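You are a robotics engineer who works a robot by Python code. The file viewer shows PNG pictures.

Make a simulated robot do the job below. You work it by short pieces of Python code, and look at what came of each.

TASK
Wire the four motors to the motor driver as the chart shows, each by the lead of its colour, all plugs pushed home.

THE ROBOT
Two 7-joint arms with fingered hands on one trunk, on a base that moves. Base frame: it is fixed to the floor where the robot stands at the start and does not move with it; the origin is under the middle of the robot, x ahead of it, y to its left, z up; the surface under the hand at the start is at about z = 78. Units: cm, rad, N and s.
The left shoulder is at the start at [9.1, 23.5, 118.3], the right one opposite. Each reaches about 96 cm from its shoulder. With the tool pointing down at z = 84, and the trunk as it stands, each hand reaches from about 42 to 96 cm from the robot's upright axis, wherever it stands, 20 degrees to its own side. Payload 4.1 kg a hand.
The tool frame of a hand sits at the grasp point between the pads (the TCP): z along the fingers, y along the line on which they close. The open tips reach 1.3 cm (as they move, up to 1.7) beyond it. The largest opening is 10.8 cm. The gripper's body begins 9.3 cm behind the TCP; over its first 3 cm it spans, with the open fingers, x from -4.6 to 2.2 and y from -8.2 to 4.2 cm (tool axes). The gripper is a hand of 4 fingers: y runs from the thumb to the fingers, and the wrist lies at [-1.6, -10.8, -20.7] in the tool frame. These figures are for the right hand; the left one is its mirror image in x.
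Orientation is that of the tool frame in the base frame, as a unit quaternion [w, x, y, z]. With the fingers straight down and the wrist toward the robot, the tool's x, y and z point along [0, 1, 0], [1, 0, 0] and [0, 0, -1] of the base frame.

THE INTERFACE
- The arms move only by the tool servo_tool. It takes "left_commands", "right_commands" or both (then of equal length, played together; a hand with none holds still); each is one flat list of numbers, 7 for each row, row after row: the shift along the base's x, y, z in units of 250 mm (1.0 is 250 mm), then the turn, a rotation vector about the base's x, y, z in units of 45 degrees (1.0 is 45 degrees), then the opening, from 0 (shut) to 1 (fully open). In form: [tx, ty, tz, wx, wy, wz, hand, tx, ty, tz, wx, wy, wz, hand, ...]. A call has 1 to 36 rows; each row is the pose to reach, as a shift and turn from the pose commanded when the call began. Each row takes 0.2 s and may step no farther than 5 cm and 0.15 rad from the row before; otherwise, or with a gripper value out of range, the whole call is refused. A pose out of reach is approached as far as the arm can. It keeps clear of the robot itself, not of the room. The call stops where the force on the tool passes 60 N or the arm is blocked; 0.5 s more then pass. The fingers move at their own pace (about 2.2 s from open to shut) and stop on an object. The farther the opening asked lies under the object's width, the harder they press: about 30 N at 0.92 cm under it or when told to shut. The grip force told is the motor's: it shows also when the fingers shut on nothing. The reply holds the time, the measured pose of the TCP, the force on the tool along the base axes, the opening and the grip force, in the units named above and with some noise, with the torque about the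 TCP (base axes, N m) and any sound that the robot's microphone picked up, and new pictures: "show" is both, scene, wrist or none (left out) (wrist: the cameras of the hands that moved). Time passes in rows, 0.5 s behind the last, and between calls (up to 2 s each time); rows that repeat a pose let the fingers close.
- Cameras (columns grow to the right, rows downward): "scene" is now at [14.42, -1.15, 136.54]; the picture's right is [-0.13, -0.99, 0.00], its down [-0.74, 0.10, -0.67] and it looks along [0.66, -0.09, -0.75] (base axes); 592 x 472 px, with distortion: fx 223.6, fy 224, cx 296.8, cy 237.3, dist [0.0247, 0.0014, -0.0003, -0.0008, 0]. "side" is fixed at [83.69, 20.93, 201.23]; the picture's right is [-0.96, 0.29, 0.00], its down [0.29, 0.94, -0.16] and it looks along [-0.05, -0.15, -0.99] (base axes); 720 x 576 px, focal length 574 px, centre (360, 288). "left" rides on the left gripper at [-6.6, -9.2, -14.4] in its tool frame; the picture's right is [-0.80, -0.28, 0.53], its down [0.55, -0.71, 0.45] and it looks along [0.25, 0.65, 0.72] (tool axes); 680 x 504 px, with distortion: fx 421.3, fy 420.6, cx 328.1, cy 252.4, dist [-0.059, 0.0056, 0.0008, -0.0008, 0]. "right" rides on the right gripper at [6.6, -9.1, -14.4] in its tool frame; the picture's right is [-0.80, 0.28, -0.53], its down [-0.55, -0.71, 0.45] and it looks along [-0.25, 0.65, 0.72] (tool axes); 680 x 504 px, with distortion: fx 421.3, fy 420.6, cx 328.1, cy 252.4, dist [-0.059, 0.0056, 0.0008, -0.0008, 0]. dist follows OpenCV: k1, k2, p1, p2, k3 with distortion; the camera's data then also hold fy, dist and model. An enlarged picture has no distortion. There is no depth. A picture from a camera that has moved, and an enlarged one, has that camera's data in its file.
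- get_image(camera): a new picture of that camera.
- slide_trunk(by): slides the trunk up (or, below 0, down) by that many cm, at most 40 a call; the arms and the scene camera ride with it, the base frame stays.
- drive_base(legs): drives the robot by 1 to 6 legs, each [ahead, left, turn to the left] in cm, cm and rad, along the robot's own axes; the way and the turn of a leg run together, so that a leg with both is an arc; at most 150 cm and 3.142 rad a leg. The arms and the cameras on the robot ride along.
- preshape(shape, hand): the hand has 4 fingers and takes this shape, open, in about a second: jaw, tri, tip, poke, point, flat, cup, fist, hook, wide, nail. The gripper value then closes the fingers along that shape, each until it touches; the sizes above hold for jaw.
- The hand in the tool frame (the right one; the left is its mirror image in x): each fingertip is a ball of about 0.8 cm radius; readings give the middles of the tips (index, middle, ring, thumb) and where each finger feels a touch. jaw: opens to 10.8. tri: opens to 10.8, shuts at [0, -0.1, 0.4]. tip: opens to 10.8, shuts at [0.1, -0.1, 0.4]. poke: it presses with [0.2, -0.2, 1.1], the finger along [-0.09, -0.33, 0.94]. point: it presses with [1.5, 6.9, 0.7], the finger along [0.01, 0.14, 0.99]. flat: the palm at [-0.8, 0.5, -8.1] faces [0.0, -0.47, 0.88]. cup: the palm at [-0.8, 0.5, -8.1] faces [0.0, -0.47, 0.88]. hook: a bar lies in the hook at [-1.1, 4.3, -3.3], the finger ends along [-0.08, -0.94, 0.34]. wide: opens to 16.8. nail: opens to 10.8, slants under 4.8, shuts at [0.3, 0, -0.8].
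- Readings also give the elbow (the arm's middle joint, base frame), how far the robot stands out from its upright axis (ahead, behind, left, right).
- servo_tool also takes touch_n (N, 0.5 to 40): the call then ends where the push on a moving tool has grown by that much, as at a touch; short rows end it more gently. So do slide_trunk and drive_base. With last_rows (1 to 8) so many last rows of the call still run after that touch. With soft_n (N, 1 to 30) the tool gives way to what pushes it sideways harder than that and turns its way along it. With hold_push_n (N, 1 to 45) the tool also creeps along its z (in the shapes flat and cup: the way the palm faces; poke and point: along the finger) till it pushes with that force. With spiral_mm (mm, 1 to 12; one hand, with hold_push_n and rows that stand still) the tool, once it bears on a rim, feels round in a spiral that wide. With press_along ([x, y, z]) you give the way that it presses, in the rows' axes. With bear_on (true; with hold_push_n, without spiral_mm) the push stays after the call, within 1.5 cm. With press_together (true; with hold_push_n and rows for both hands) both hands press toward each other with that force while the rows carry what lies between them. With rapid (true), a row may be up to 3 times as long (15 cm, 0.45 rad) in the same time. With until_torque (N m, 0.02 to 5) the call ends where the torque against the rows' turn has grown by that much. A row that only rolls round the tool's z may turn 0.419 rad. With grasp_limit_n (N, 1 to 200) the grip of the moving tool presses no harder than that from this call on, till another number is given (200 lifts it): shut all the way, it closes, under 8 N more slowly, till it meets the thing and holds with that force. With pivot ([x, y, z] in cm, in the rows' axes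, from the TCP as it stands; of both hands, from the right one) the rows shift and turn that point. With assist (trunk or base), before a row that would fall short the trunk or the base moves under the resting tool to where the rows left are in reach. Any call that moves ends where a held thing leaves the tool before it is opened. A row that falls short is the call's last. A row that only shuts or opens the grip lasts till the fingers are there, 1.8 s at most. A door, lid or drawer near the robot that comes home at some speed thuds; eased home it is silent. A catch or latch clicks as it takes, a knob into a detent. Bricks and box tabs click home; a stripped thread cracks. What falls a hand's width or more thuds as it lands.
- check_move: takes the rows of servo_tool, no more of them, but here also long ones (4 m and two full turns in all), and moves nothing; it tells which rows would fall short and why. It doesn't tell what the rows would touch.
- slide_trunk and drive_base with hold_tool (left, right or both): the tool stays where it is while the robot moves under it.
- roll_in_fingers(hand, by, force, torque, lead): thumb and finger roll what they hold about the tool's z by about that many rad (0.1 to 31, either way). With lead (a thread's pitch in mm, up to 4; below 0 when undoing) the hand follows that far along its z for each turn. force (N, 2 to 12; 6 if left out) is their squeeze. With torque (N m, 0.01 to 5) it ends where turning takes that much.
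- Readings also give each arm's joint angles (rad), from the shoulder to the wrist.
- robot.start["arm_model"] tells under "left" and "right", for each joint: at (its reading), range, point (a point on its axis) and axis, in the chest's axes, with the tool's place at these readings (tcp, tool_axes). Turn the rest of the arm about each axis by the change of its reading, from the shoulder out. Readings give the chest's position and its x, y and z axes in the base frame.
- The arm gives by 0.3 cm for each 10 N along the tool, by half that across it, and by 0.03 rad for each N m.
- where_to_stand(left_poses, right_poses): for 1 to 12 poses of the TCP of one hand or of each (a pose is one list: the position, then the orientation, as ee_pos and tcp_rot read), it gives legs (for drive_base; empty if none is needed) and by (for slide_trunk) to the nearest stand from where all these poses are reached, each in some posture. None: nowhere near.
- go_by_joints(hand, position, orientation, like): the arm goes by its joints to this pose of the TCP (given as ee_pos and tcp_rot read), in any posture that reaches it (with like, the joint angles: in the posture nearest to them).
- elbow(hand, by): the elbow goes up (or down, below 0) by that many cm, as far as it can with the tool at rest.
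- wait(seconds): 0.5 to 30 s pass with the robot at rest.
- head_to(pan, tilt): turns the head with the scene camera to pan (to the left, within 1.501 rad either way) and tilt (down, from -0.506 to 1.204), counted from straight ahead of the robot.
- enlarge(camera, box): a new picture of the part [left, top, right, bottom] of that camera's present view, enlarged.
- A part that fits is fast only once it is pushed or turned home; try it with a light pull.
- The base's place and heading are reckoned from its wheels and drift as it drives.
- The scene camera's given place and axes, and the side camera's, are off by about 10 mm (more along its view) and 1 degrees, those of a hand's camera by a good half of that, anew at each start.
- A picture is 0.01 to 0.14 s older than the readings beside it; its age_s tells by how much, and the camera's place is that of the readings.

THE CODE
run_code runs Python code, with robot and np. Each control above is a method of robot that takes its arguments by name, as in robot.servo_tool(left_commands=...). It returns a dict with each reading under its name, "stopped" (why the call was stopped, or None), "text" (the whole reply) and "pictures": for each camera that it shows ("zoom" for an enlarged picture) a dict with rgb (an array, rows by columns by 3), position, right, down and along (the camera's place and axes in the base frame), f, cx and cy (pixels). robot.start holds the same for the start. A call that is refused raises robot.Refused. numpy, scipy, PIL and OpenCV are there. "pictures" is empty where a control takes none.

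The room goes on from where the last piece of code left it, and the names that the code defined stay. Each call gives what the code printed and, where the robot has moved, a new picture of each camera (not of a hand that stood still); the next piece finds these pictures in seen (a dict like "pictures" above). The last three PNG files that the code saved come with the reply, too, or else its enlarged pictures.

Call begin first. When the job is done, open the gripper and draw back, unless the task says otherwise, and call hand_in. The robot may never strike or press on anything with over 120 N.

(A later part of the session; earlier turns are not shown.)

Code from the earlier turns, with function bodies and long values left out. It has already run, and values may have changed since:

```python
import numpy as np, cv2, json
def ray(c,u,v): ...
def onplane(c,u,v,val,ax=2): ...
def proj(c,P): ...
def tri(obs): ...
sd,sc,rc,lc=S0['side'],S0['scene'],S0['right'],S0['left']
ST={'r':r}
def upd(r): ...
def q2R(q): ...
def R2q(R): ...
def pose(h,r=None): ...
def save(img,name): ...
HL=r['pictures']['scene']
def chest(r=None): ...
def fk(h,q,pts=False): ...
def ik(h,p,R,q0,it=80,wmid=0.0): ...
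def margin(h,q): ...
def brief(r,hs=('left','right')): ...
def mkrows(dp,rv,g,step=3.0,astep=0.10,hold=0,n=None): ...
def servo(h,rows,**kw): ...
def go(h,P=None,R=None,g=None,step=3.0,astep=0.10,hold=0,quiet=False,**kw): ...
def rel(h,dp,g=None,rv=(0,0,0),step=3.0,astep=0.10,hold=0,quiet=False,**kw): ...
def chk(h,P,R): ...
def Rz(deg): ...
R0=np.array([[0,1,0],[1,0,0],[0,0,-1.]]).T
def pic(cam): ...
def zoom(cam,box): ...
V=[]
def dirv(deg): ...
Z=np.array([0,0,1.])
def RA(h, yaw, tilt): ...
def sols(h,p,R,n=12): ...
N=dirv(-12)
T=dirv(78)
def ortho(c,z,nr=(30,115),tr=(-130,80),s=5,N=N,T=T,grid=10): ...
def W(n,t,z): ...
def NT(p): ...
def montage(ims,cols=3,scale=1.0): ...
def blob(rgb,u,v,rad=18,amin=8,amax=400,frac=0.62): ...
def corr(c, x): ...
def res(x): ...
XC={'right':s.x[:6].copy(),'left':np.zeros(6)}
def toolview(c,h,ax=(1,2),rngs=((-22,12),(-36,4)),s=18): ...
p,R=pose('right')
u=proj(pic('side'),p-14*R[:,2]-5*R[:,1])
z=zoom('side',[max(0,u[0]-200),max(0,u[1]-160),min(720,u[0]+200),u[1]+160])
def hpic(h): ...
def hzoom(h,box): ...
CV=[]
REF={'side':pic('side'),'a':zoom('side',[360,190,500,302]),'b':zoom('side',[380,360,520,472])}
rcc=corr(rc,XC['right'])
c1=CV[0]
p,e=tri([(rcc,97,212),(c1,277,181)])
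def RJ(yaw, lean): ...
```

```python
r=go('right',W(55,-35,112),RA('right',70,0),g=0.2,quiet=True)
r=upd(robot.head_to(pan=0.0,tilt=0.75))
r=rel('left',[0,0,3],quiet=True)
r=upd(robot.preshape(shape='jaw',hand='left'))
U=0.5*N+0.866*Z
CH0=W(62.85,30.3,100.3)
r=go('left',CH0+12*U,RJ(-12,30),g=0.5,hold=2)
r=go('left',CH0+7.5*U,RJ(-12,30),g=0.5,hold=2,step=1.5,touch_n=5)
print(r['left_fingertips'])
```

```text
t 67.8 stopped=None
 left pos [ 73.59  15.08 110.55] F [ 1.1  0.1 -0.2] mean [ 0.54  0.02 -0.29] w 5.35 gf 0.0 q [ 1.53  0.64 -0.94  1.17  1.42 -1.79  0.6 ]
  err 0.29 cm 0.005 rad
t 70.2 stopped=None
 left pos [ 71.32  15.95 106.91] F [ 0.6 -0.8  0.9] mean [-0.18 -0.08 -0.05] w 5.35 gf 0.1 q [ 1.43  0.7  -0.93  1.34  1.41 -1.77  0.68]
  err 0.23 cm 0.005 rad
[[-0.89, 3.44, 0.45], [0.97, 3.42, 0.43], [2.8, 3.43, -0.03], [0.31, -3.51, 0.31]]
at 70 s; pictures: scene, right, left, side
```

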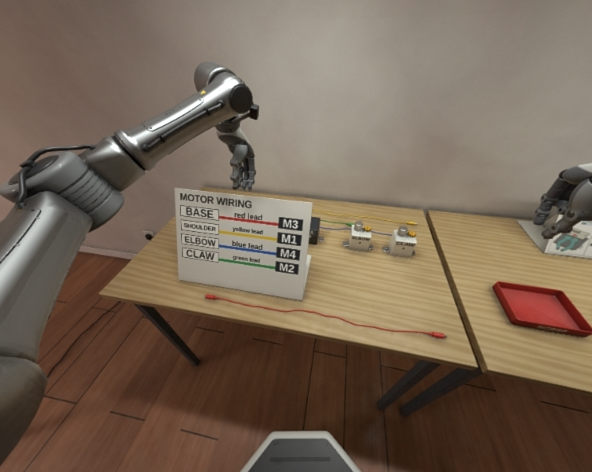

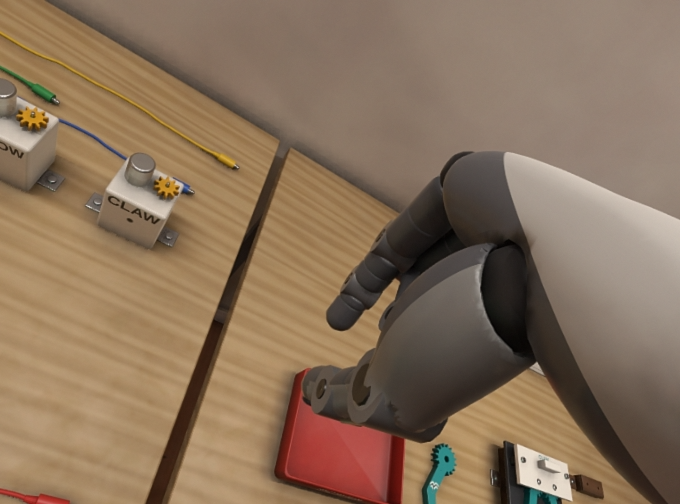

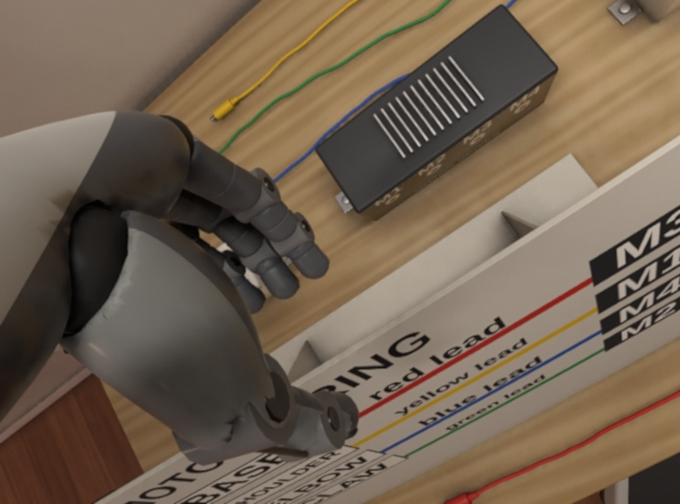

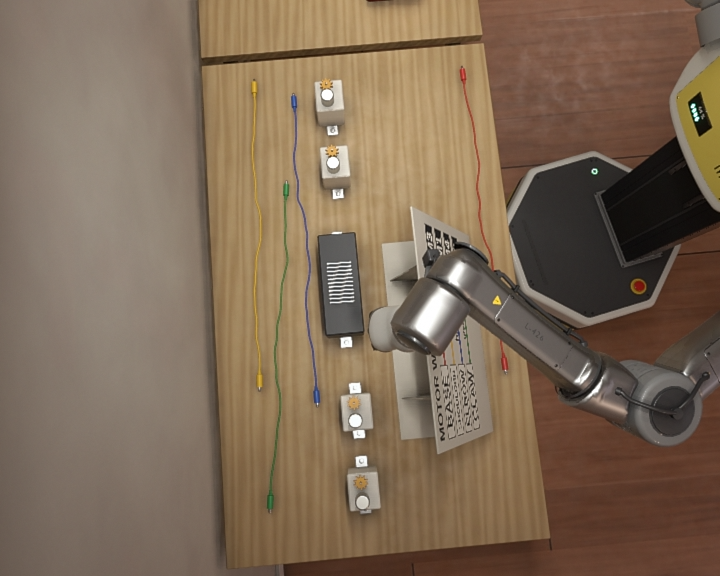

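```python
r=go('left',CH0,RJ(-12,30),g=0.5,hold=2,step=1.0,touch_n=4)
if not r['stopped']:
    r=rel('left',[0,0,0],g=0.15,hold=3)
print(r['text'])
```

```text
t 73.8 stopped=None
 left pos [ 67.77  16.67 100.37] F [ 0.4  0.  -0.2] mean [-0.33 -0.42 -0.13] w 5.35 gf 0.0 q [ 1.28  0.77 -0.94  1.57  1.36 -1.71  0.79]
  err 0.12 cm 0.003 rad
t 75.9 stopped=None
 left pos [ 67.77  16.66 100.38] F [ 0.8 -0.2  0. ] mean [-0.11 -0.07 -0.01] w 1.62 gf 0.0 q [ 1.28  0.77 -0.94  1.57  1.36 -1.71  0.79]
t: 75.9
left_ee_pos: [67.77, 16.66, 100.38]
left_tcp_rot: [-0.201, 0.75, 0.609, -0.164]
left_ft_force: [0.8, -0.2, 0.0]
left_mean force: [-0.11, -0.07, -0.01]
left_ft_torque: [0.0, 0.02, -0.04]
left_gripper_width: 1.62
left_grip_force: 0.0
left_shape: jaw
left_fingertips: [[-0.78, 1.61, 0.5], [0.87, 1.6, 0.41], [2.82, 1.61, -0.01], [0.03, -1.67, 0.31]]
left_joint angles: [1.278, 0.766, -0.942, 1.571, 1.361, -1.707, 0.789]
left_elbow: [43.4, 40.32, 116.4]
right_ee_pos: [46.47, -45.67, 112.11]
right_tcp_rot: [0.003, 0.82, 0.572, -0.003]
right_ft_force: [1.0, 0.0, 0.3]
right_mean force: [0.18, -0.2, -0.07]
right_ft_torque: [0.02, -0.02, 0.01]
right_gripper_width: 2.17
right_grip_force: 0.1
right_shape: tip
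right_fingertips: [[0.02, 1.78, 0.46], [-0.86, -0.39, -5.12], [-2.72, -0.71, -6.0], [-0.13, -1.9, 0.29]]
right_joint angles: [0.154, 1.531, 0.419, 2.056, -1.838, 1.655, -2.361]
right_elbow: [12.27, -62.13, 118.95]
left joints allow a turn about the tool's z of: [1.571, -1.92]
trunk travel left (down, up): [-69.3, 24.7]
robot x, y, heading: [-0.29, 0.4, 0.0]
stands out: [76.8, 28.9, 48.0, 69.3]
chest position: [0.38, -0.18, 118.72]
chest axes: [[1.0, 0.0, -0.0038], [0.0, 1.0, 0.0013], [0.0038, -0.0013, 1.0]]
head pan, tilt: [-0.002, 0.752]
at 76 s; pictures: scene, left, side
```

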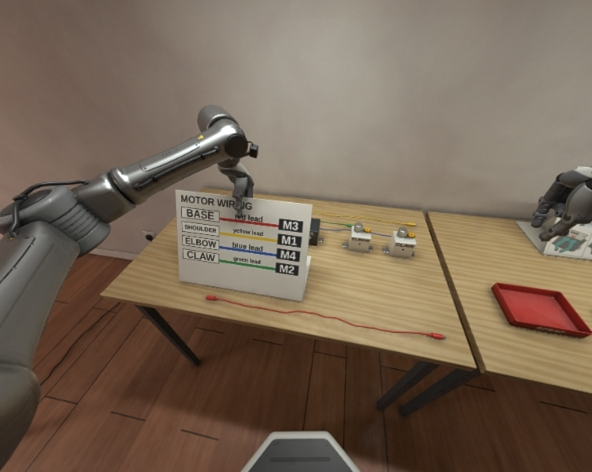

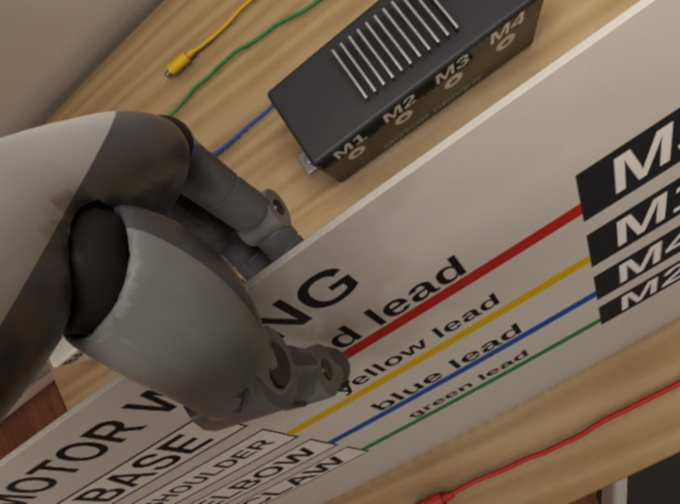

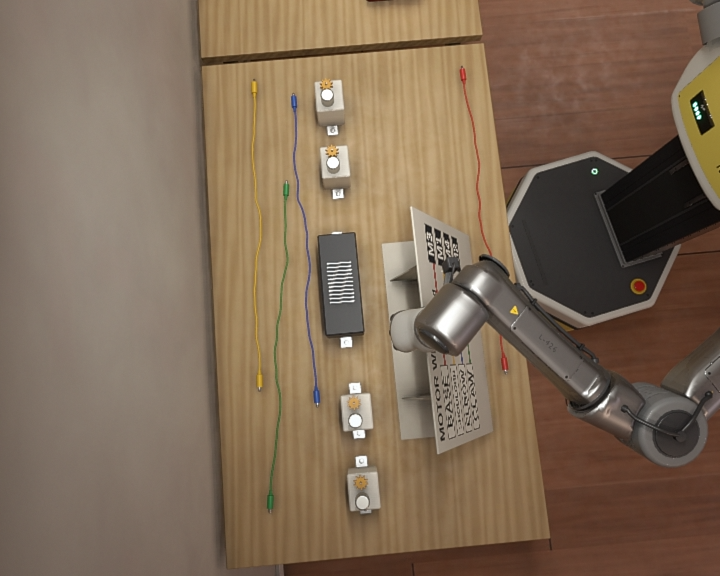

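```python
r=rel('left',[0,0,0],g=0.0,hold=5)
print([l for l in r['text'].split('\n') if l.startswith('left')])
r=rel('left',[0,0,1.0],step=0.2,hold=3,touch_n=10)
print([l for l in r['text'].split('\n') if l.startswith('left')])
z=zoom('side',[360,190,500,302]);save(montage([REF['a']['rgb'],z['rgb']],2),'a.png')
```

```text
t 78.2 stopped=None
 left pos [ 67.76  16.66 100.38] F [ 0.6 -0.2  0.1] mean [-0.24 -0.02  0.26] w 0.00 gf 30.2 q [ 1.28  0.77 -0.94  1.57  1.36 -1.71  0.79]
  > left_touch: [[-1.02, -0.04, 0.44], [1.03, -0.06, 0.28], [2.85, -0.02, -0.07], [-0.12, -0.25, 0.33]]
['left_ee_pos: [67.76, 16.66, 100.38]', 'left_tcp_rot: [-0.201, 0.751, 0.608, -0.164]', 'left_ft_force: [0.6, -0.2, 0.1]', 'left_mean force: [-0.24, -0.02, 0.26]', 'left_ft_torque: [-0.09, -0.01, -0.11]', 'left_gripper_width: 0.0', 'left_grip_force: 30.2', 'left_shape: jaw', 'left_fingertips: [[-1.01, 0.5, 0.44], [1.02, 0.56, 0.27], [2.77, 0.54, -0.02], [-0.09, -0.86, 0.32]]', 'left_touch: [[-1.02, -0.04, 0.44], [1.03, -0.06, 0.28], [2.85, -0.02, -0.07], [-0.12, -0.25, 0.33]]', 'left_joint angles: [1.276, 0.768, -0.942, 1.573, 1.363, -1.707, 0.785]', 'left_elbow: [43.4, 40.32, 116.4]', "left joints allow a turn about the tool's z of: [1.571, -1.92]"]
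t 80.3 stopped=None
 left pos [ 67.94  16.53 101.32] F [ 0.   0.  -2.1] mean [-0.33  0.29 -2.57] w 0.00 gf 30.0 q [ 1.29  0.76 -0.94  1.57  1.37 -1.72  0.79]
  > left_touch: [[-0.88, 0.04, 0.38], [1.0, -0.04, 0.27], [2.69, -0.14, 0.04], [-0.14, -0.21, 0.3]]
['left_ee_pos: [67.94, 16.53, 101.32]', 'left_tcp_rot: [-0.203, 0.75, 0.609, -0.162]', 'left_ft_force: [0.0, 0.0, -2.1]', 'left_mean force: [-0.33, 0.29, -2.57]', 'left_ft_torque: [-0.13, -0.01, 0.0]', 'left_gripper_width: 0.0', 'left_grip_force: 30.0', 'left_shape: jaw', 'left_fingertips: [[-0.71, 0.56, 0.31], [1.02, 0.56, 0.27], [2.75, 0.42, -0.13], [-0.09, -0.86, 0.32]]', 'left_touch: [[-0.88, 0.04, 0.38], [1.0, -0.04, 0.27], [2.69, -0.14, 0.04], [-0.14, -0.21, 0.3]]', 'left_joint angles: [1.292, 0.764, -0.939, 1.566, 1.37, -1.723, 0.787]', 'left_elbow: [43.59, 39.93, 116.8]', "left joints allow a turn about the tool's z of: [1.571, -1.92]"]
at 80 s; pictures: scene, left, side, a.png
```

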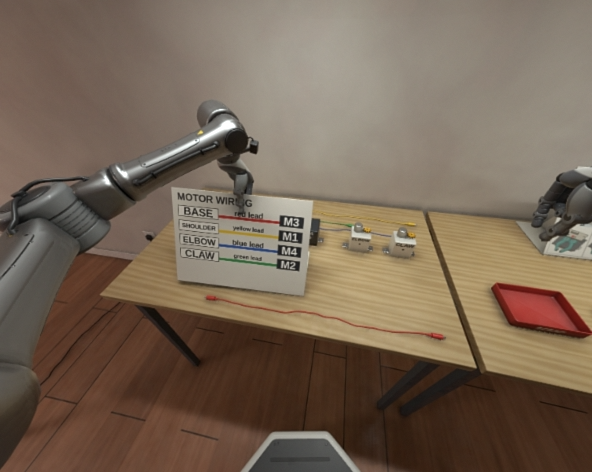

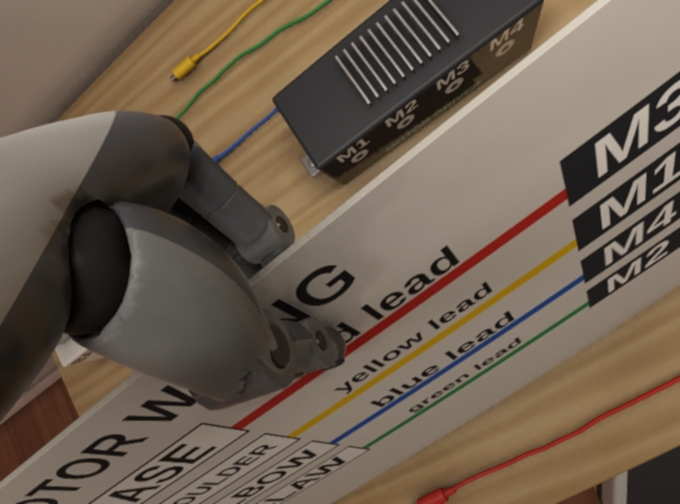

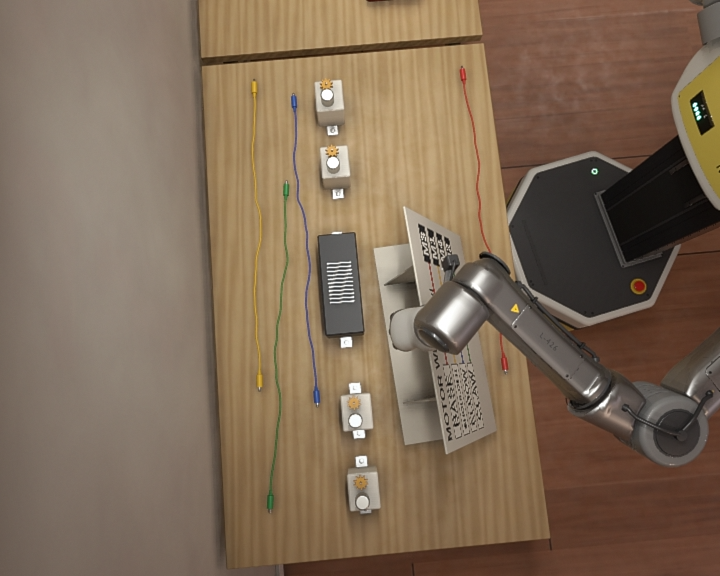

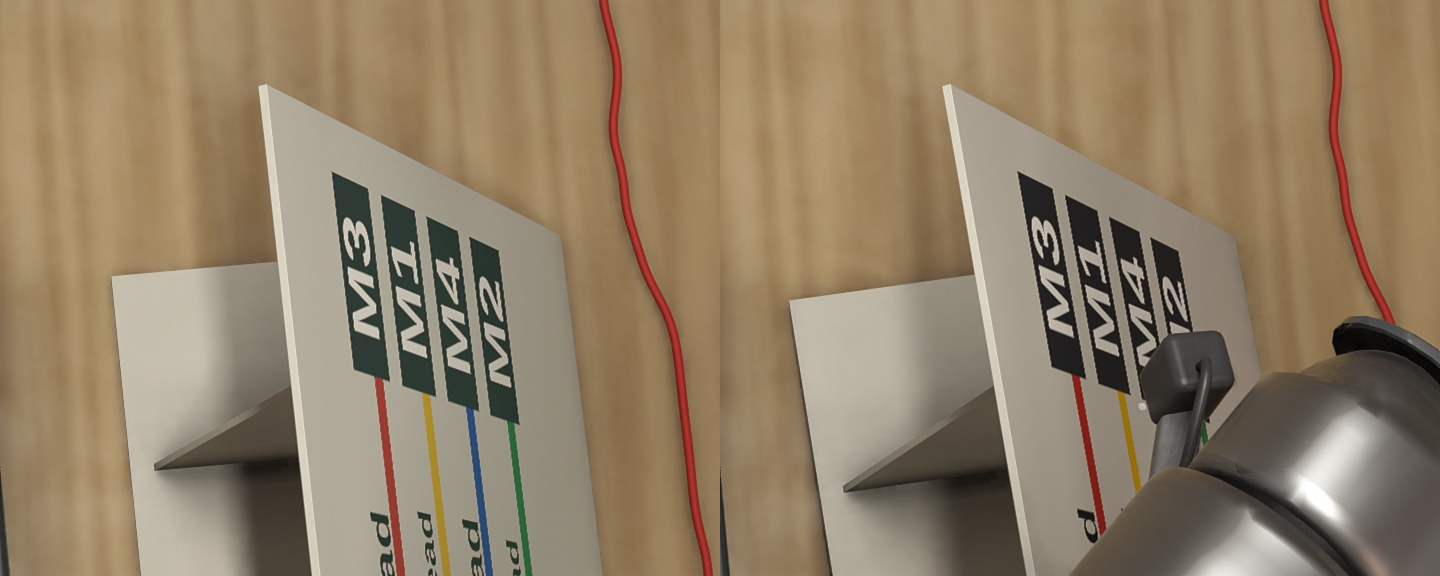

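```python
r=rel('left',-1.5*N+2.2*Z,step=0.4,hold=4,touch_n=8)
z=zoom('side',[360,190,500,302]);z2=zoom('scene',[160,170,350,320]);save(montage([z2['rgb'],z['rgb']],2),'a.png')
```

```text
t 83.0 stopped=None
 left pos [ 66.37  16.88 103.4 ] F [ 0.5 -1.  -2.4] mean [ 0.2   0.19 -2.94] w 0.00 gf 29.7 q [ 1.3   0.8  -0.91  1.63  1.41 -1.76  0.82]
  > left_touch: [[-0.76, 0.1, 0.52], [0.86, 0.05, 0.44], [2.57, -0.16, 0.03], [-0.01, -0.34, 0.22]]
at 83 s; pictures: scene, left, side, a.png
```

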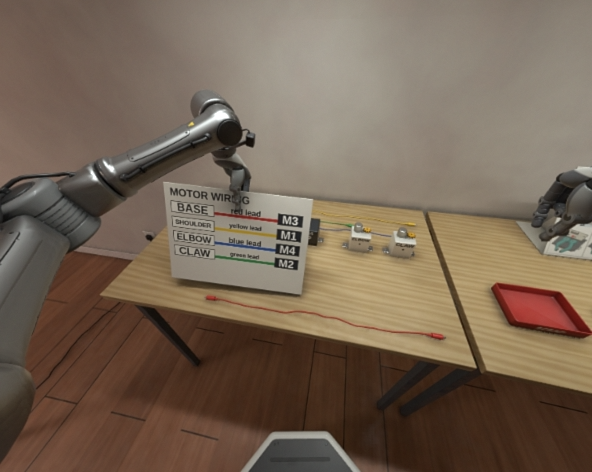

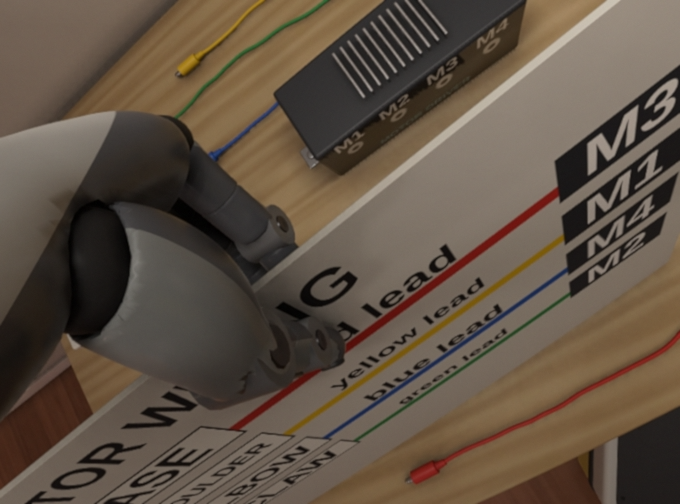

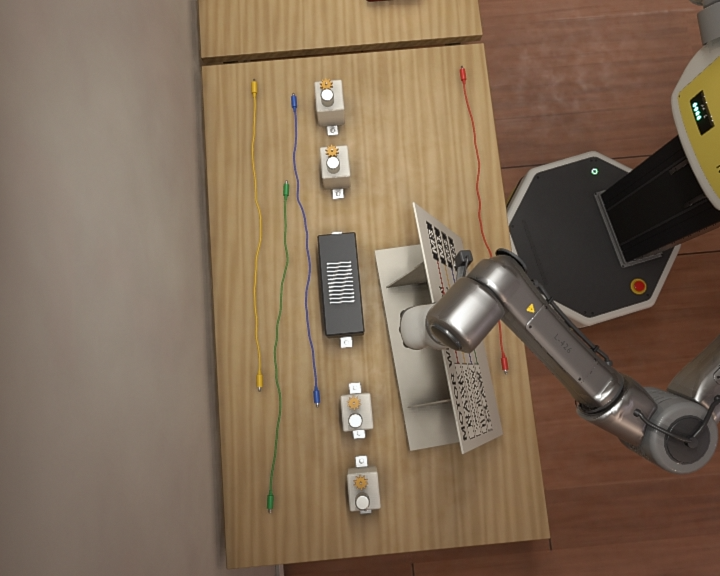

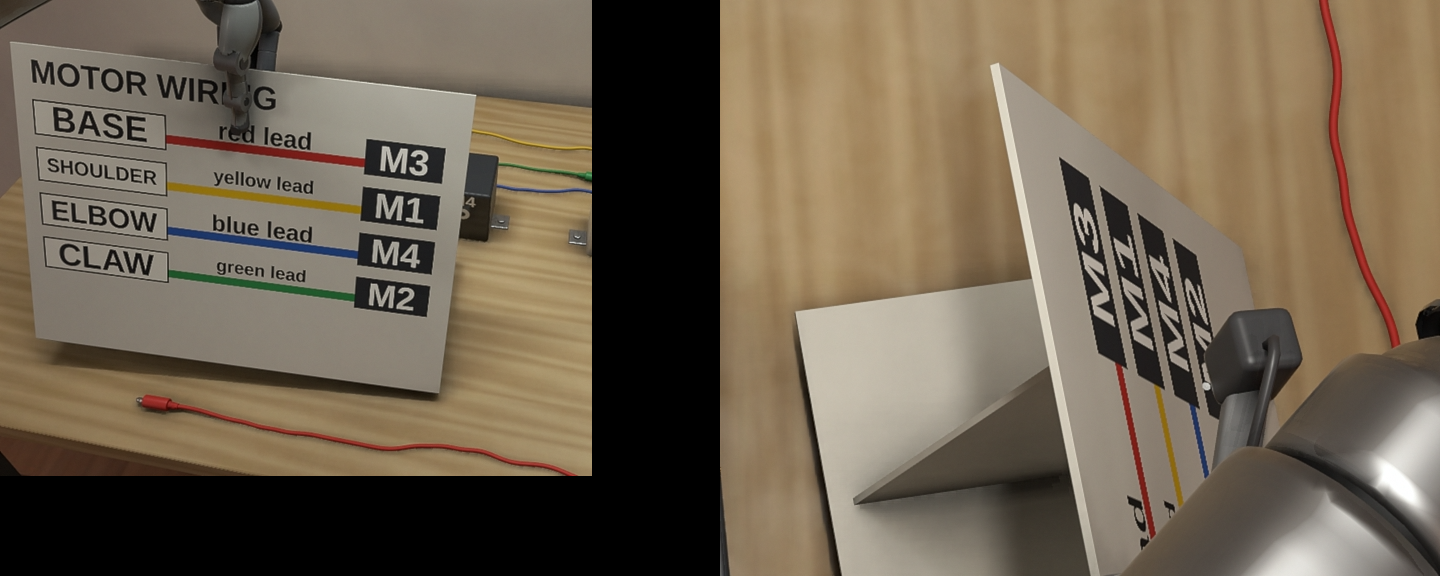

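```python
r=rel('left',-1.2*N+1.5*Z,rv=(0,0,np.radians(-4.5)),step=0.4,astep=0.02,hold=2,touch_n=8)
d=-T*42
r=upd(robot.drive_base(legs=[[float(d[0]),float(d[1]),0]],touch_n=8));brief(r,('left',));print(r['robot x, y, heading'],NT(pose('left')[0]))
r=upd(robot.head_to(pan=-0.15,tilt=0.8))
save(ortho(pic('side'),78.2,tr=(-70,80),s=6),'a.png')
```

```text
t 84.9 stopped=None
 left pos [ 65.27  17.23 104.96] F [ 0.8 -0.5 -2.4] mean [-0.17 -0.01 -2.83] w 0.00 gf 30.1 q [ 1.35  0.84 -0.93  1.66  1.48 -1.76  0.78]
  > left_touch: [[-0.72, 0.09, 0.55], [0.86, 0.03, 0.49], [2.64, -0.22, 0.07], [-0.04, -0.22, 0.17]]
t 94.4 stopped=None
 left pos [ 56.23 -23.54 104.96] F [-0.6 -0.6 -2.3] w 0.00 gf 30.2 q [ 1.35  0.84 -0.93  1.67  1.48 -1.76  0.78]
  > left_touch: [[-0.8, 0.03, 0.4], [0.9, -0.04, 0.37], [2.83, -0.21, 0.03], [-0.07, -0.27, 0.22]]
[-9.41, -40.47, -0.003] [ 59.9  -11.33 104.96]
at 96 s; pictures: scene, right, left, side, a.png
```

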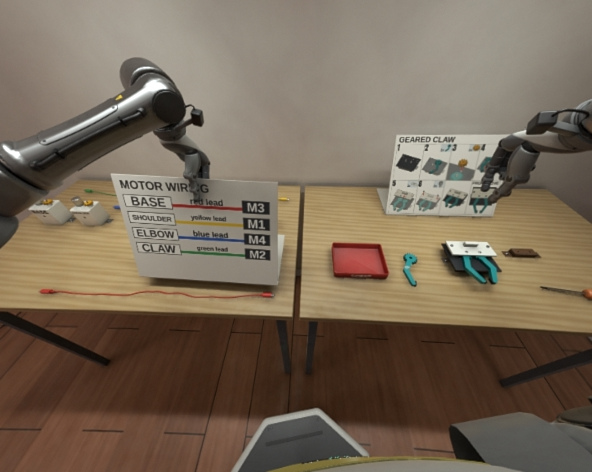

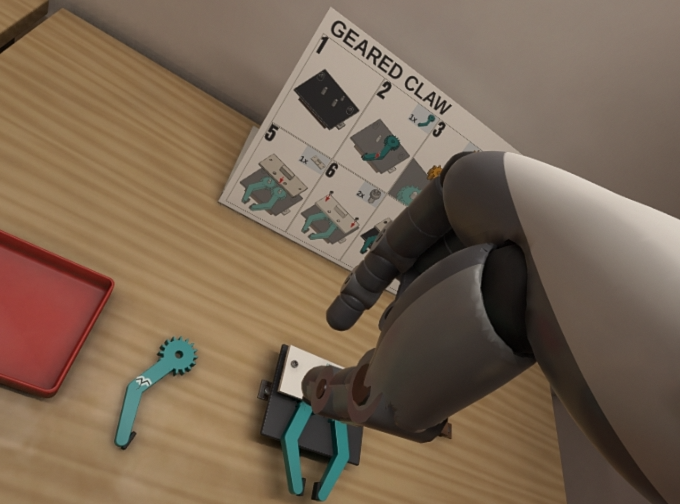

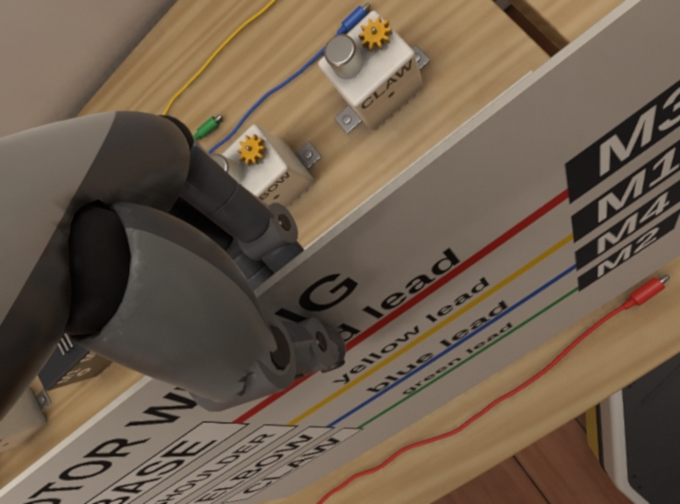

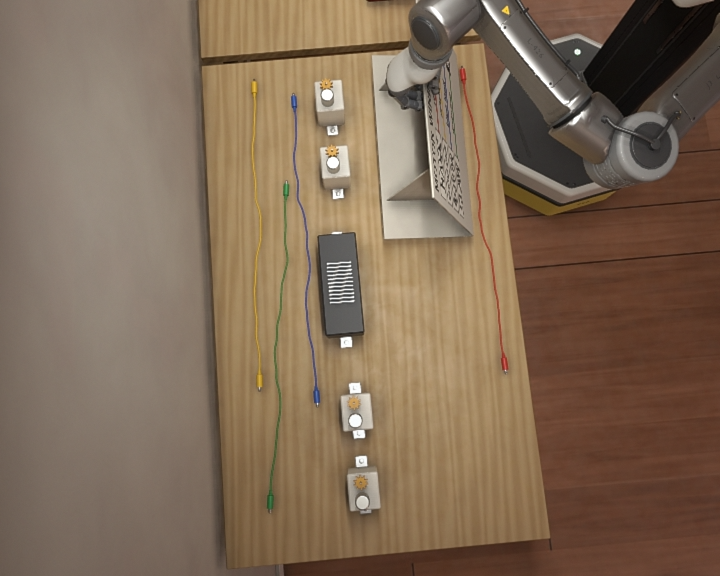

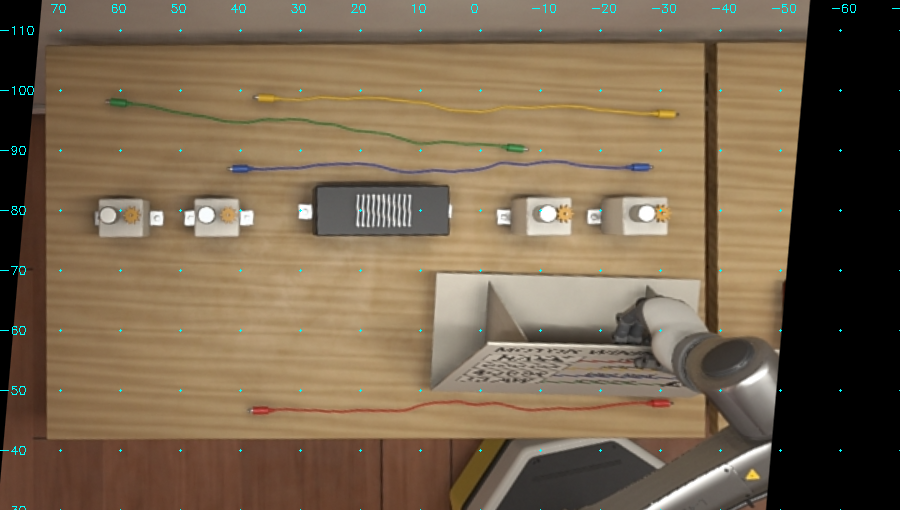

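```python
c=pic('scene');print('tray',NT(onplane(c,332,275,78.2)),NT(onplane(c,332,243,80.5)))
r=rel('left',-13*T+0.6*N,step=0.8,hold=2,touch_n=6)
print(NT(pose('left')[0]))
if not r['stopped']:
    r=rel('left',-2.2*Z+0.3*N,step=0.4,hold=3,touch_n=5)
print(NT(pose('left')[0]))
save(ortho(pic('side'),78.2,tr=(-70,80),s=6),'a.png')
z=zoom('scene',[140,160,400,330]);save(z['rgb'],'b.png')
```

```text
tray [ 55.57 -48.84  78.2 ] [ 67.26 -49.18  80.5 ]
t 101.6 stopped=None
 left pos [ 54.12 -36.51 104.88] F [-0.4 -0.6 -2.4] mean [ 0.05 -0.25 -2.86] w 0.00 gf 29.9 q [ 1.46  0.64 -1.03  1.65  1.48 -1.73  0.99]
  > left_touch: [[-0.88, 0.11, 0.35], [0.9, 0.0, 0.41], [2.82, -0.24, 0.13], [-0.22, -0.28, 0.18]]
[ 60.53 -24.46 104.88]
t 103.9 stopped=None
 left pos [ 54.33 -36.46 102.77] F [ 0.   0.  -3.2] mean [-0.19 -0.01 -2.88] w 0.00 gf 29.8 q [ 1.43  0.63 -1.04  1.65  1.45 -1.71  0.99]
  > left_touch: [[-0.9, 0.1, 0.4], [0.87, -0.11, 0.45], [2.72, -0.19, -0.02], [-0.11, -0.32, 0.18]]
[ 60.72 -24.37 102.77]
at 104 s; pictures: scene, left, side, a.png, b.png
```

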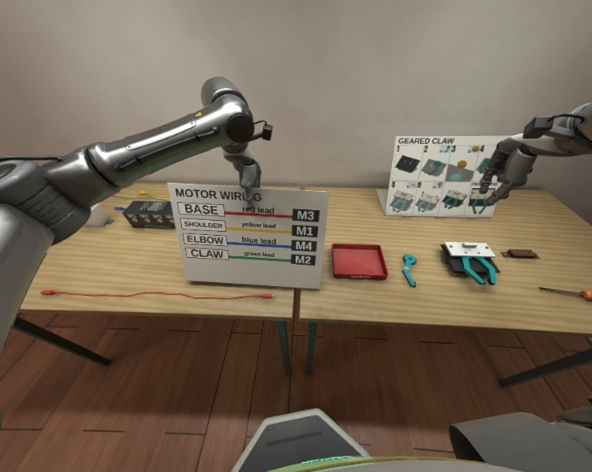

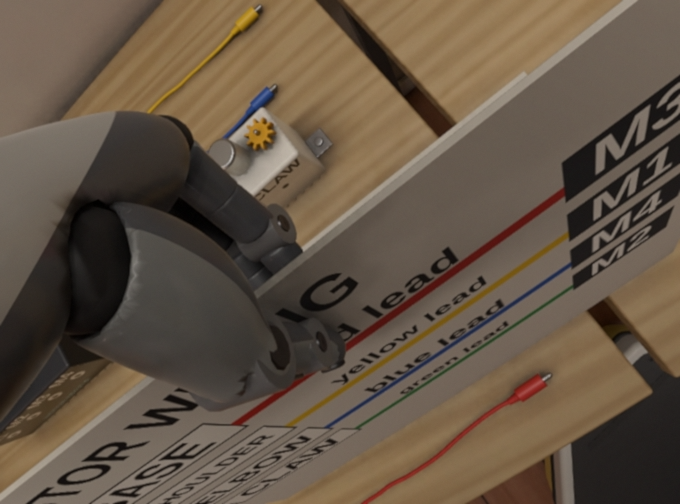

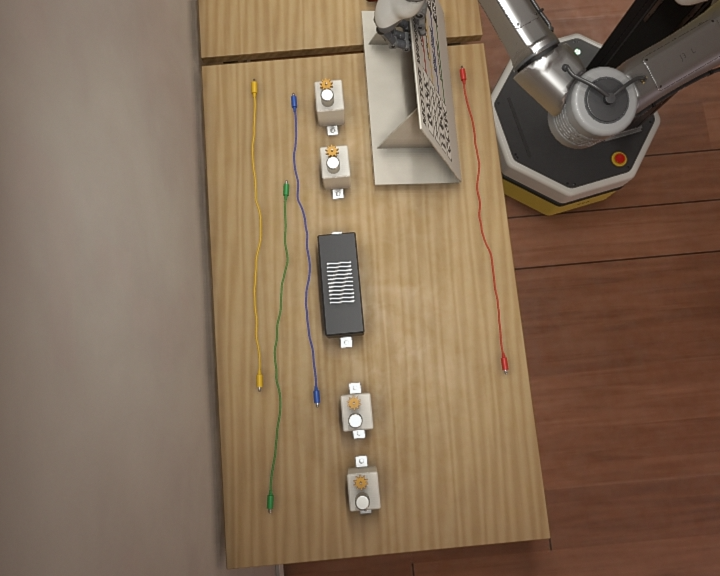

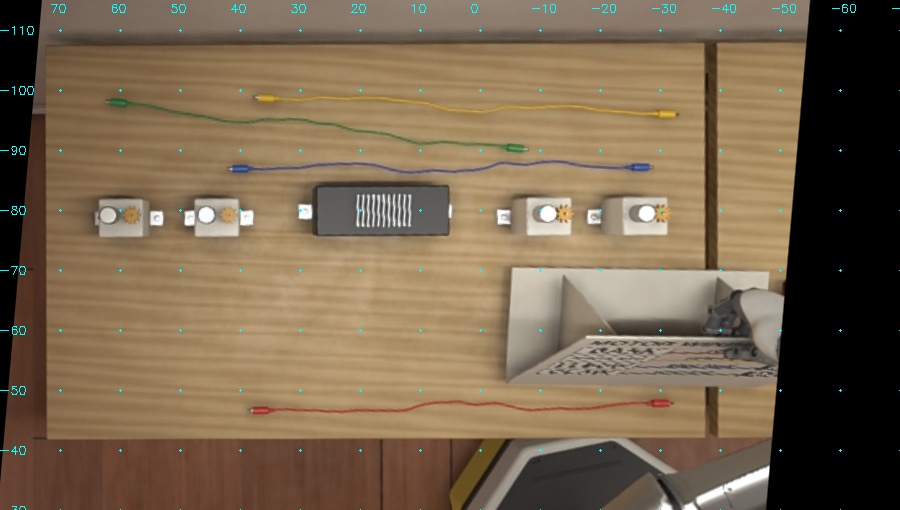

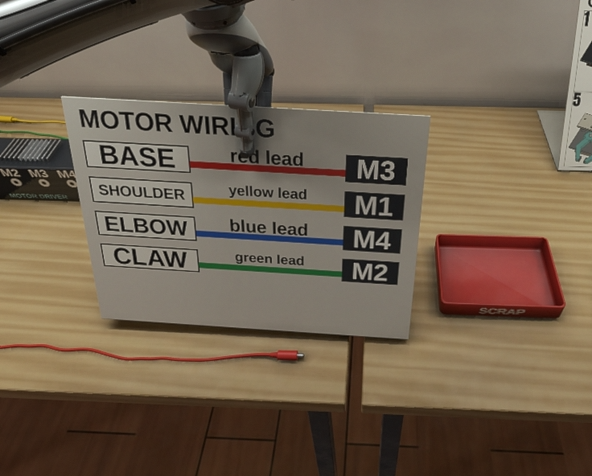

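```python
r=rel('left',-1.0*Z+0.3*N,step=0.25,hold=3,touch_n=5)
if not r['stopped']:
    r=go('left',W(62.9,-24.4,100.5),None,step=0.25,hold=3,touch_n=5)
print(NT(pose('left')[0]))
z=zoom('scene',[140,160,400,330]);save(z['rgb'],'b.png')
```

```text
t 106.0 stopped=None
 left pos [ 54.7  -36.71 101.72] F [ 0.   0.1 -2. ] mean [-0.01  0.29 -2.43] w 0.00 gf 29.8 q [ 1.42  0.62 -1.05  1.64  1.44 -1.7   0.98]
  > left_touch: [[-0.89, 0.11, 0.39], [0.92, -0.08, 0.48], [2.73, -0.23, -0.01], [-0.13, -0.3, 0.19]]
t 108.9 stopped=None
 left pos [ 56.42 -36.72 100.61] F [ 1.3 -0.1 -1. ] mean [ 0.38 -0.29 -0.76] w 0.00 gf 29.1 q [ 1.41  0.59 -1.07  1.56  1.41 -1.67  0.93]
  > left_touch: [[-0.83, 0.02, 0.35], [0.87, -0.07, 0.35], [2.7, -0.1, 0.0], [-0.09, -0.23, 0.31]]
  err 0.25 cm 0.000 rad
[ 62.82 -24.19 100.61]
at 109 s; pictures: scene, left, side, b.png
```

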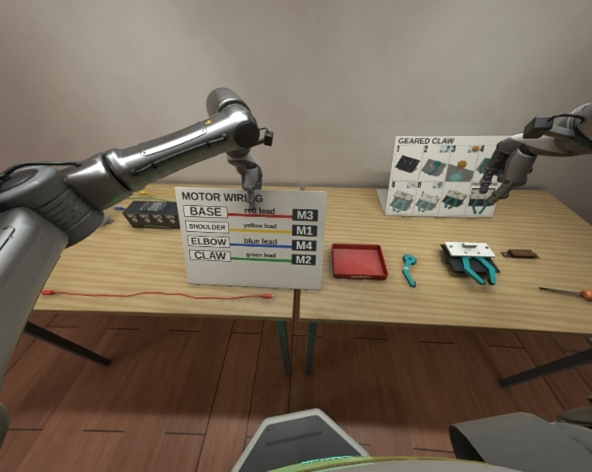

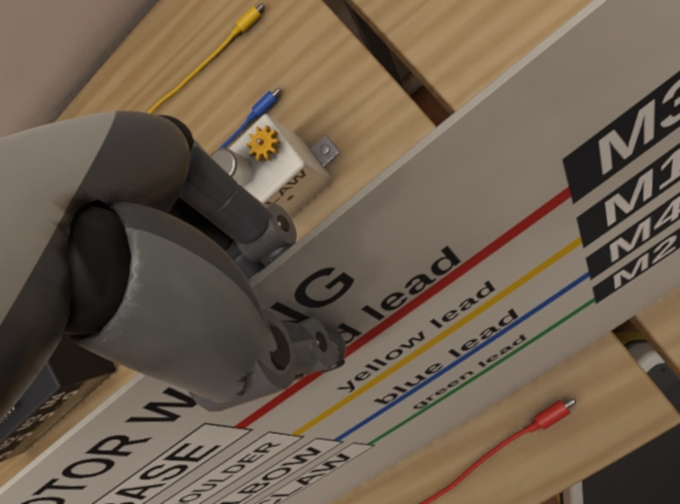

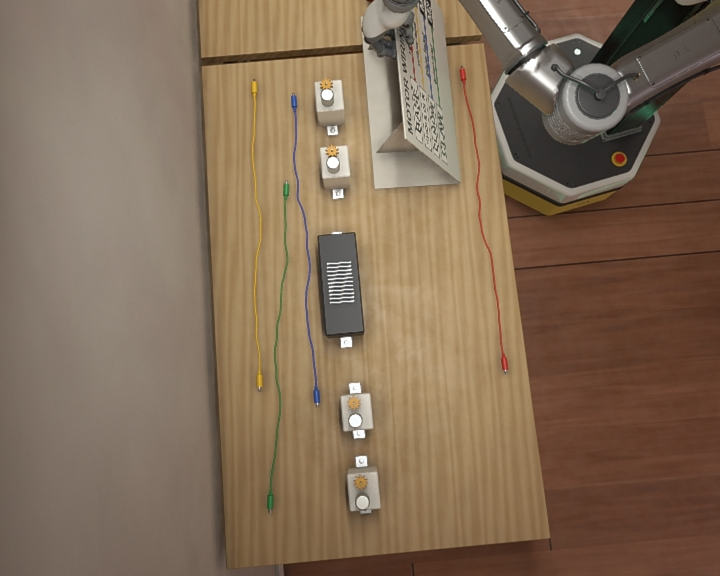

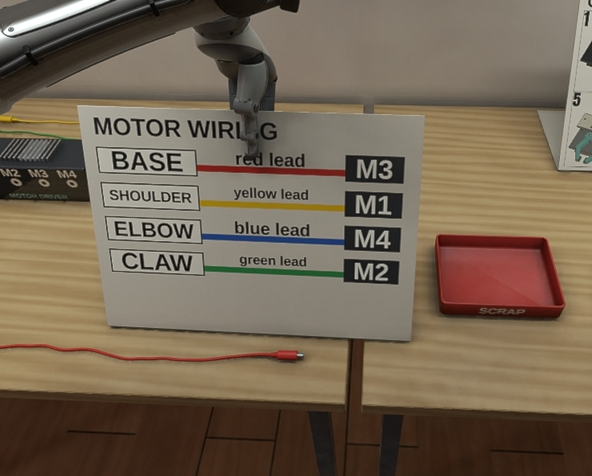

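```python
r=rel('left',-0.15*Z,hold=1,quiet=True)
r=rel('left',[0,0,0],g=0.08,hold=2,quiet=True)
r=rel('left',[0,0,0],g=0.4,hold=2)
r=rel('left',9*U,step=1.0,touch_n=4)
r=go('left',W(55,-15,120),Rz(-12)@R0,quiet=True)
REF['park']=pic('side')
r=upd(robot.head_to(pan=1.45,tilt=0.55));HL2=r['pictures']['scene'];save(HL2['rgb'],'a.png')
print(NT(onplane(HL,155,232,0)),NT(onplane(HL,83,250,0)))
r=upd(robot.head_to(pan=0.3,tilt=0.8))
```

```text
t 112.9 stopped=None
 left pos [ 56.44 -36.77 100.43] F [ 0.8 -0.1  0.1] mean [ 0.    0.1  -0.15] w 4.03 gf 0.1 q [ 1.41  0.59 -1.07  1.56  1.41 -1.67  0.93]
t 116.9 stopped=None
 left pos [ 60.74 -37.65 108.26] F [ 0.1 -0.3 -0.1] w 4.09 gf 0.0 q [ 1.57  0.51 -1.03  1.27  1.46 -1.74  0.77]
[-14.99 227.49   0.  ] [-70.22 232.83   0.  ]
at 123 s; pictures: scene, left, side, a.png
```

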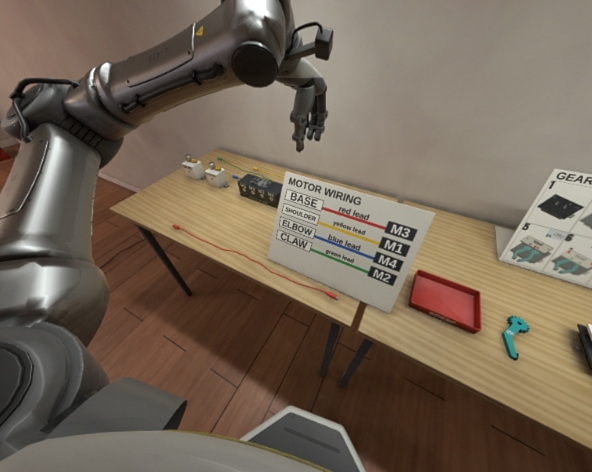

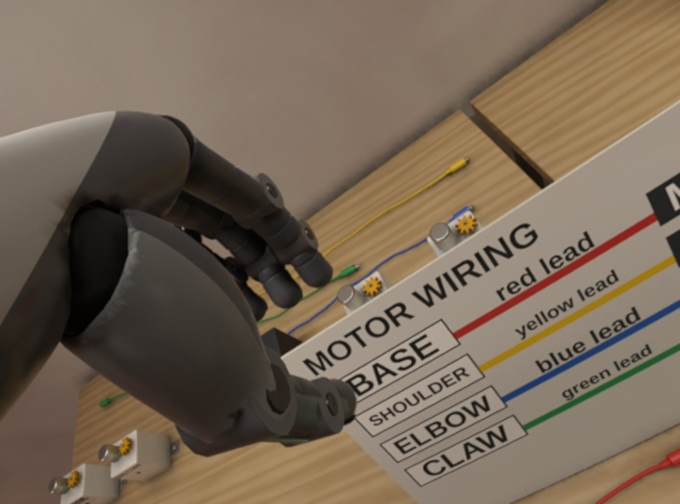

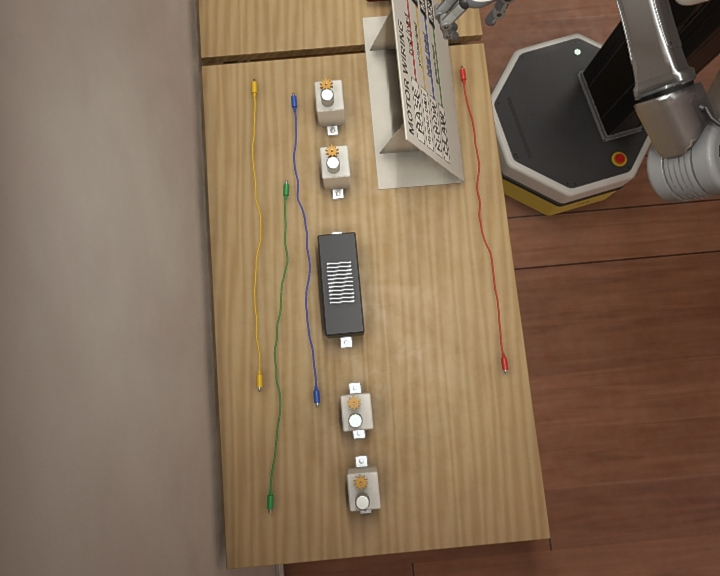

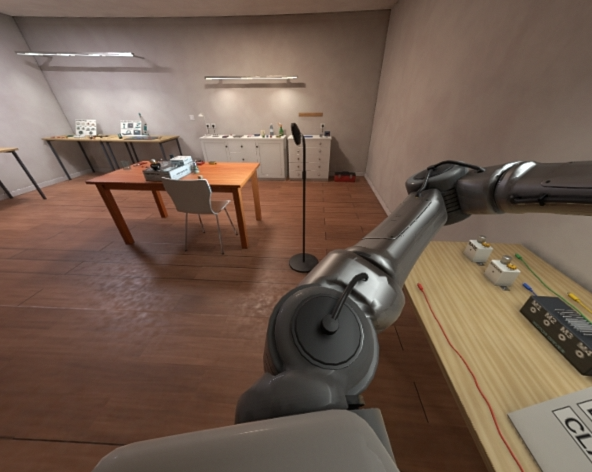

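```python
print('lamp',NT(onplane(HL2,303,263,0)))
def base(): 
    x,y,a=ST['r']['robot x, y, heading'];return np.array([x,y,0.]),a
def drive_to(n,t,head=-12,**kw):
    p,a=base();da=np.radians(head)-a
    legs=[]
    if abs(da)>0.01: legs.append([0,0,float(da)]);a=a+da
    d=W(n,t,0)-p;c,s_=np.cos(a),np.sin(a)
    legs.append([float(c*d[0]+s_*d[1]),float(-s_*d[0]+c*d[1]),0])
    r=upd(robot.drive_base(legs=legs,**kw));p,a=base();print('base',NT(p),np.degrees(a),r['stopped']);return r
p,a=base()
r=go('right',p+[55,-25,120],R0,quiet=True)
r=go('left',p+[55,25,120],R0,quiet=True)
r=drive_to(0,55)
r=upd(robot.head_to(pan=-0.1,tilt=0.8))
c=r['pictures']['scene'];u=proj(c,W(75,40,82));print(u)
z=zoom('scene',[u[0]-110,u[1]-50,u[0]+110,u[1]+50])
```

```text
lamp [ -5.7  149.31   0.  ]
base [ 1.06 57.09  0.  ] -12.719663051904275 None
[320.62 224.62]
at 135 s; pictures: scene, right, left, side, 127_zoom.png
```

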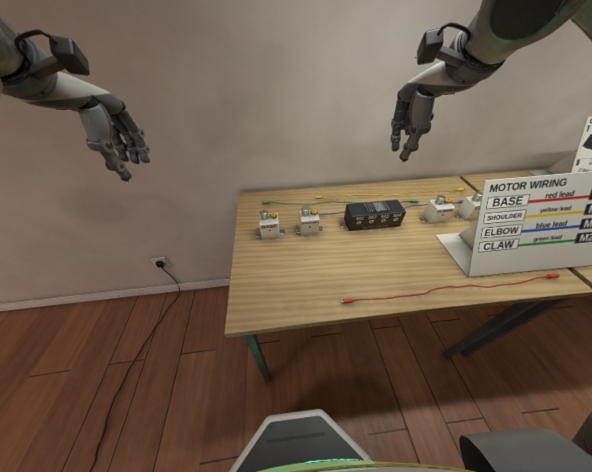

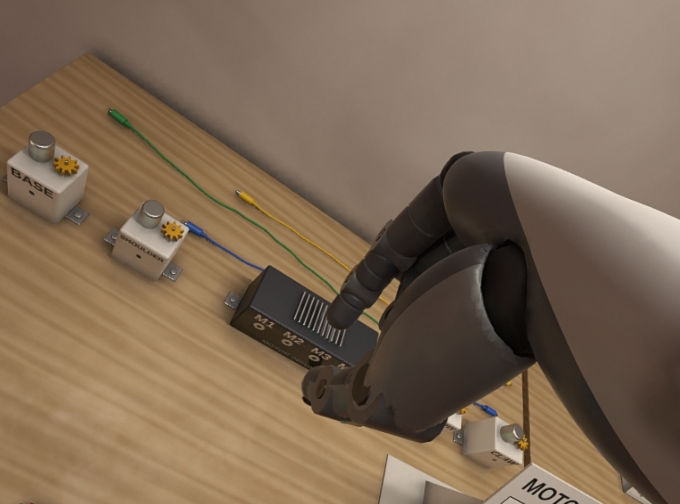

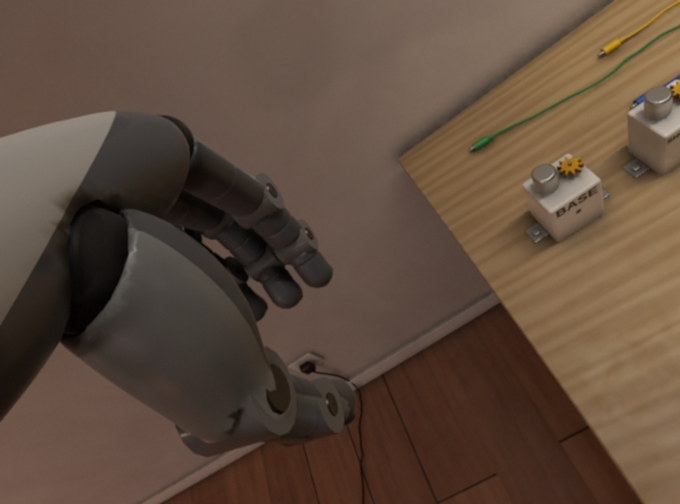

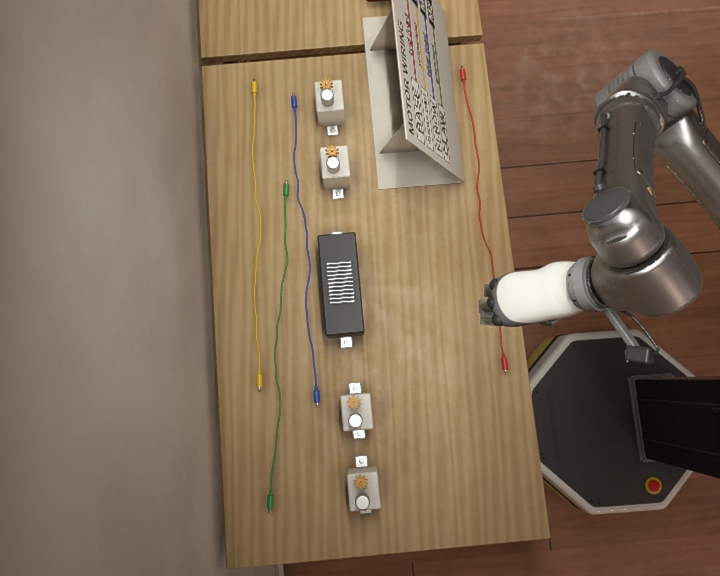

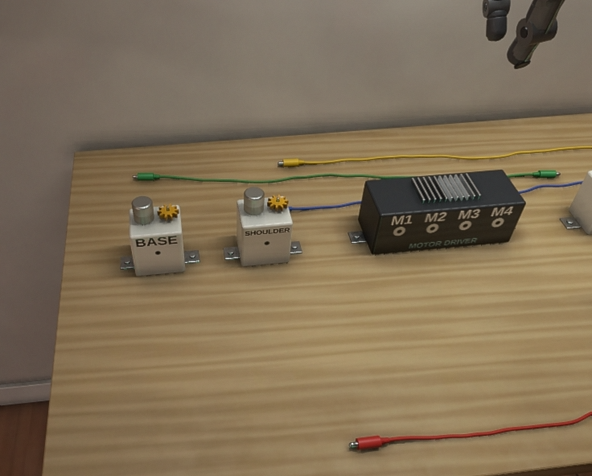

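```python
r=drive_to(4,68)
def reach(h,P,R,q0=None):
    c,C=chest();q,e=ik(h,C.T@(np.array(P)-c),C.T@R,ST['r'][h+'_joint angles'] if q0 is None else q0,wmid=0.1)
    return 'e %.3f q %s m %.2f elbow %s'%(e,q,margin(h,q).min(),NT(c+C@fk(h,q,True)[2][3]))
print(reach('right',W(46.5,37,79),RA('right',78,30)))
for t in(59.5,44.5): print(reach('right',W(72,t,82.5),RA('right',-12,30),[1.37,1.1,-1.66,1.85,-2.23,1.67,-0.04]))
r=upd(robot.preshape(shape='tip',hand='left'))
r=go('right',W(50,25,118),Rz(-12)@R0,quiet=True)
r=go('left',W(58,66,100),RA('left',-102,0),g=0.2,hold=3)
VL=[('left',pic('left'),pose('left'))]
```

```text
base [ 3.62 67.63  0.  ] -11.86022635920804 None
e 0.000 q [ 0.2   1.53 -0.82  2.04 -2.14  0.23 -2.13] m 0.47 elbow [ 16.17   6.1  115.1 ]
e 0.000 q [ 1.64  0.32 -1.97  1.26 -1.91  1.46 -0.01] m 0.55 elbow [ 51.23  47.01 121.49]
e 0.000 q [ 1.56  0.67 -1.94  1.5  -2.11  1.41 -0.05] m 0.59 elbow [ 49.59  33.41 122.26]
t 143.6 stopped=None
 left pos [70.59 52.56 99.88] F [ 0.6 -0.5  0.5] mean [ 0.09 -0.12  0.21] w 1.88 gf 0.0 q [ 1.42  0.64 -1.31  2.27  0.87 -1.74  1.86]
  err 0.19 cm 0.000 rad
at 144 s; pictures: scene, right, left, side
```

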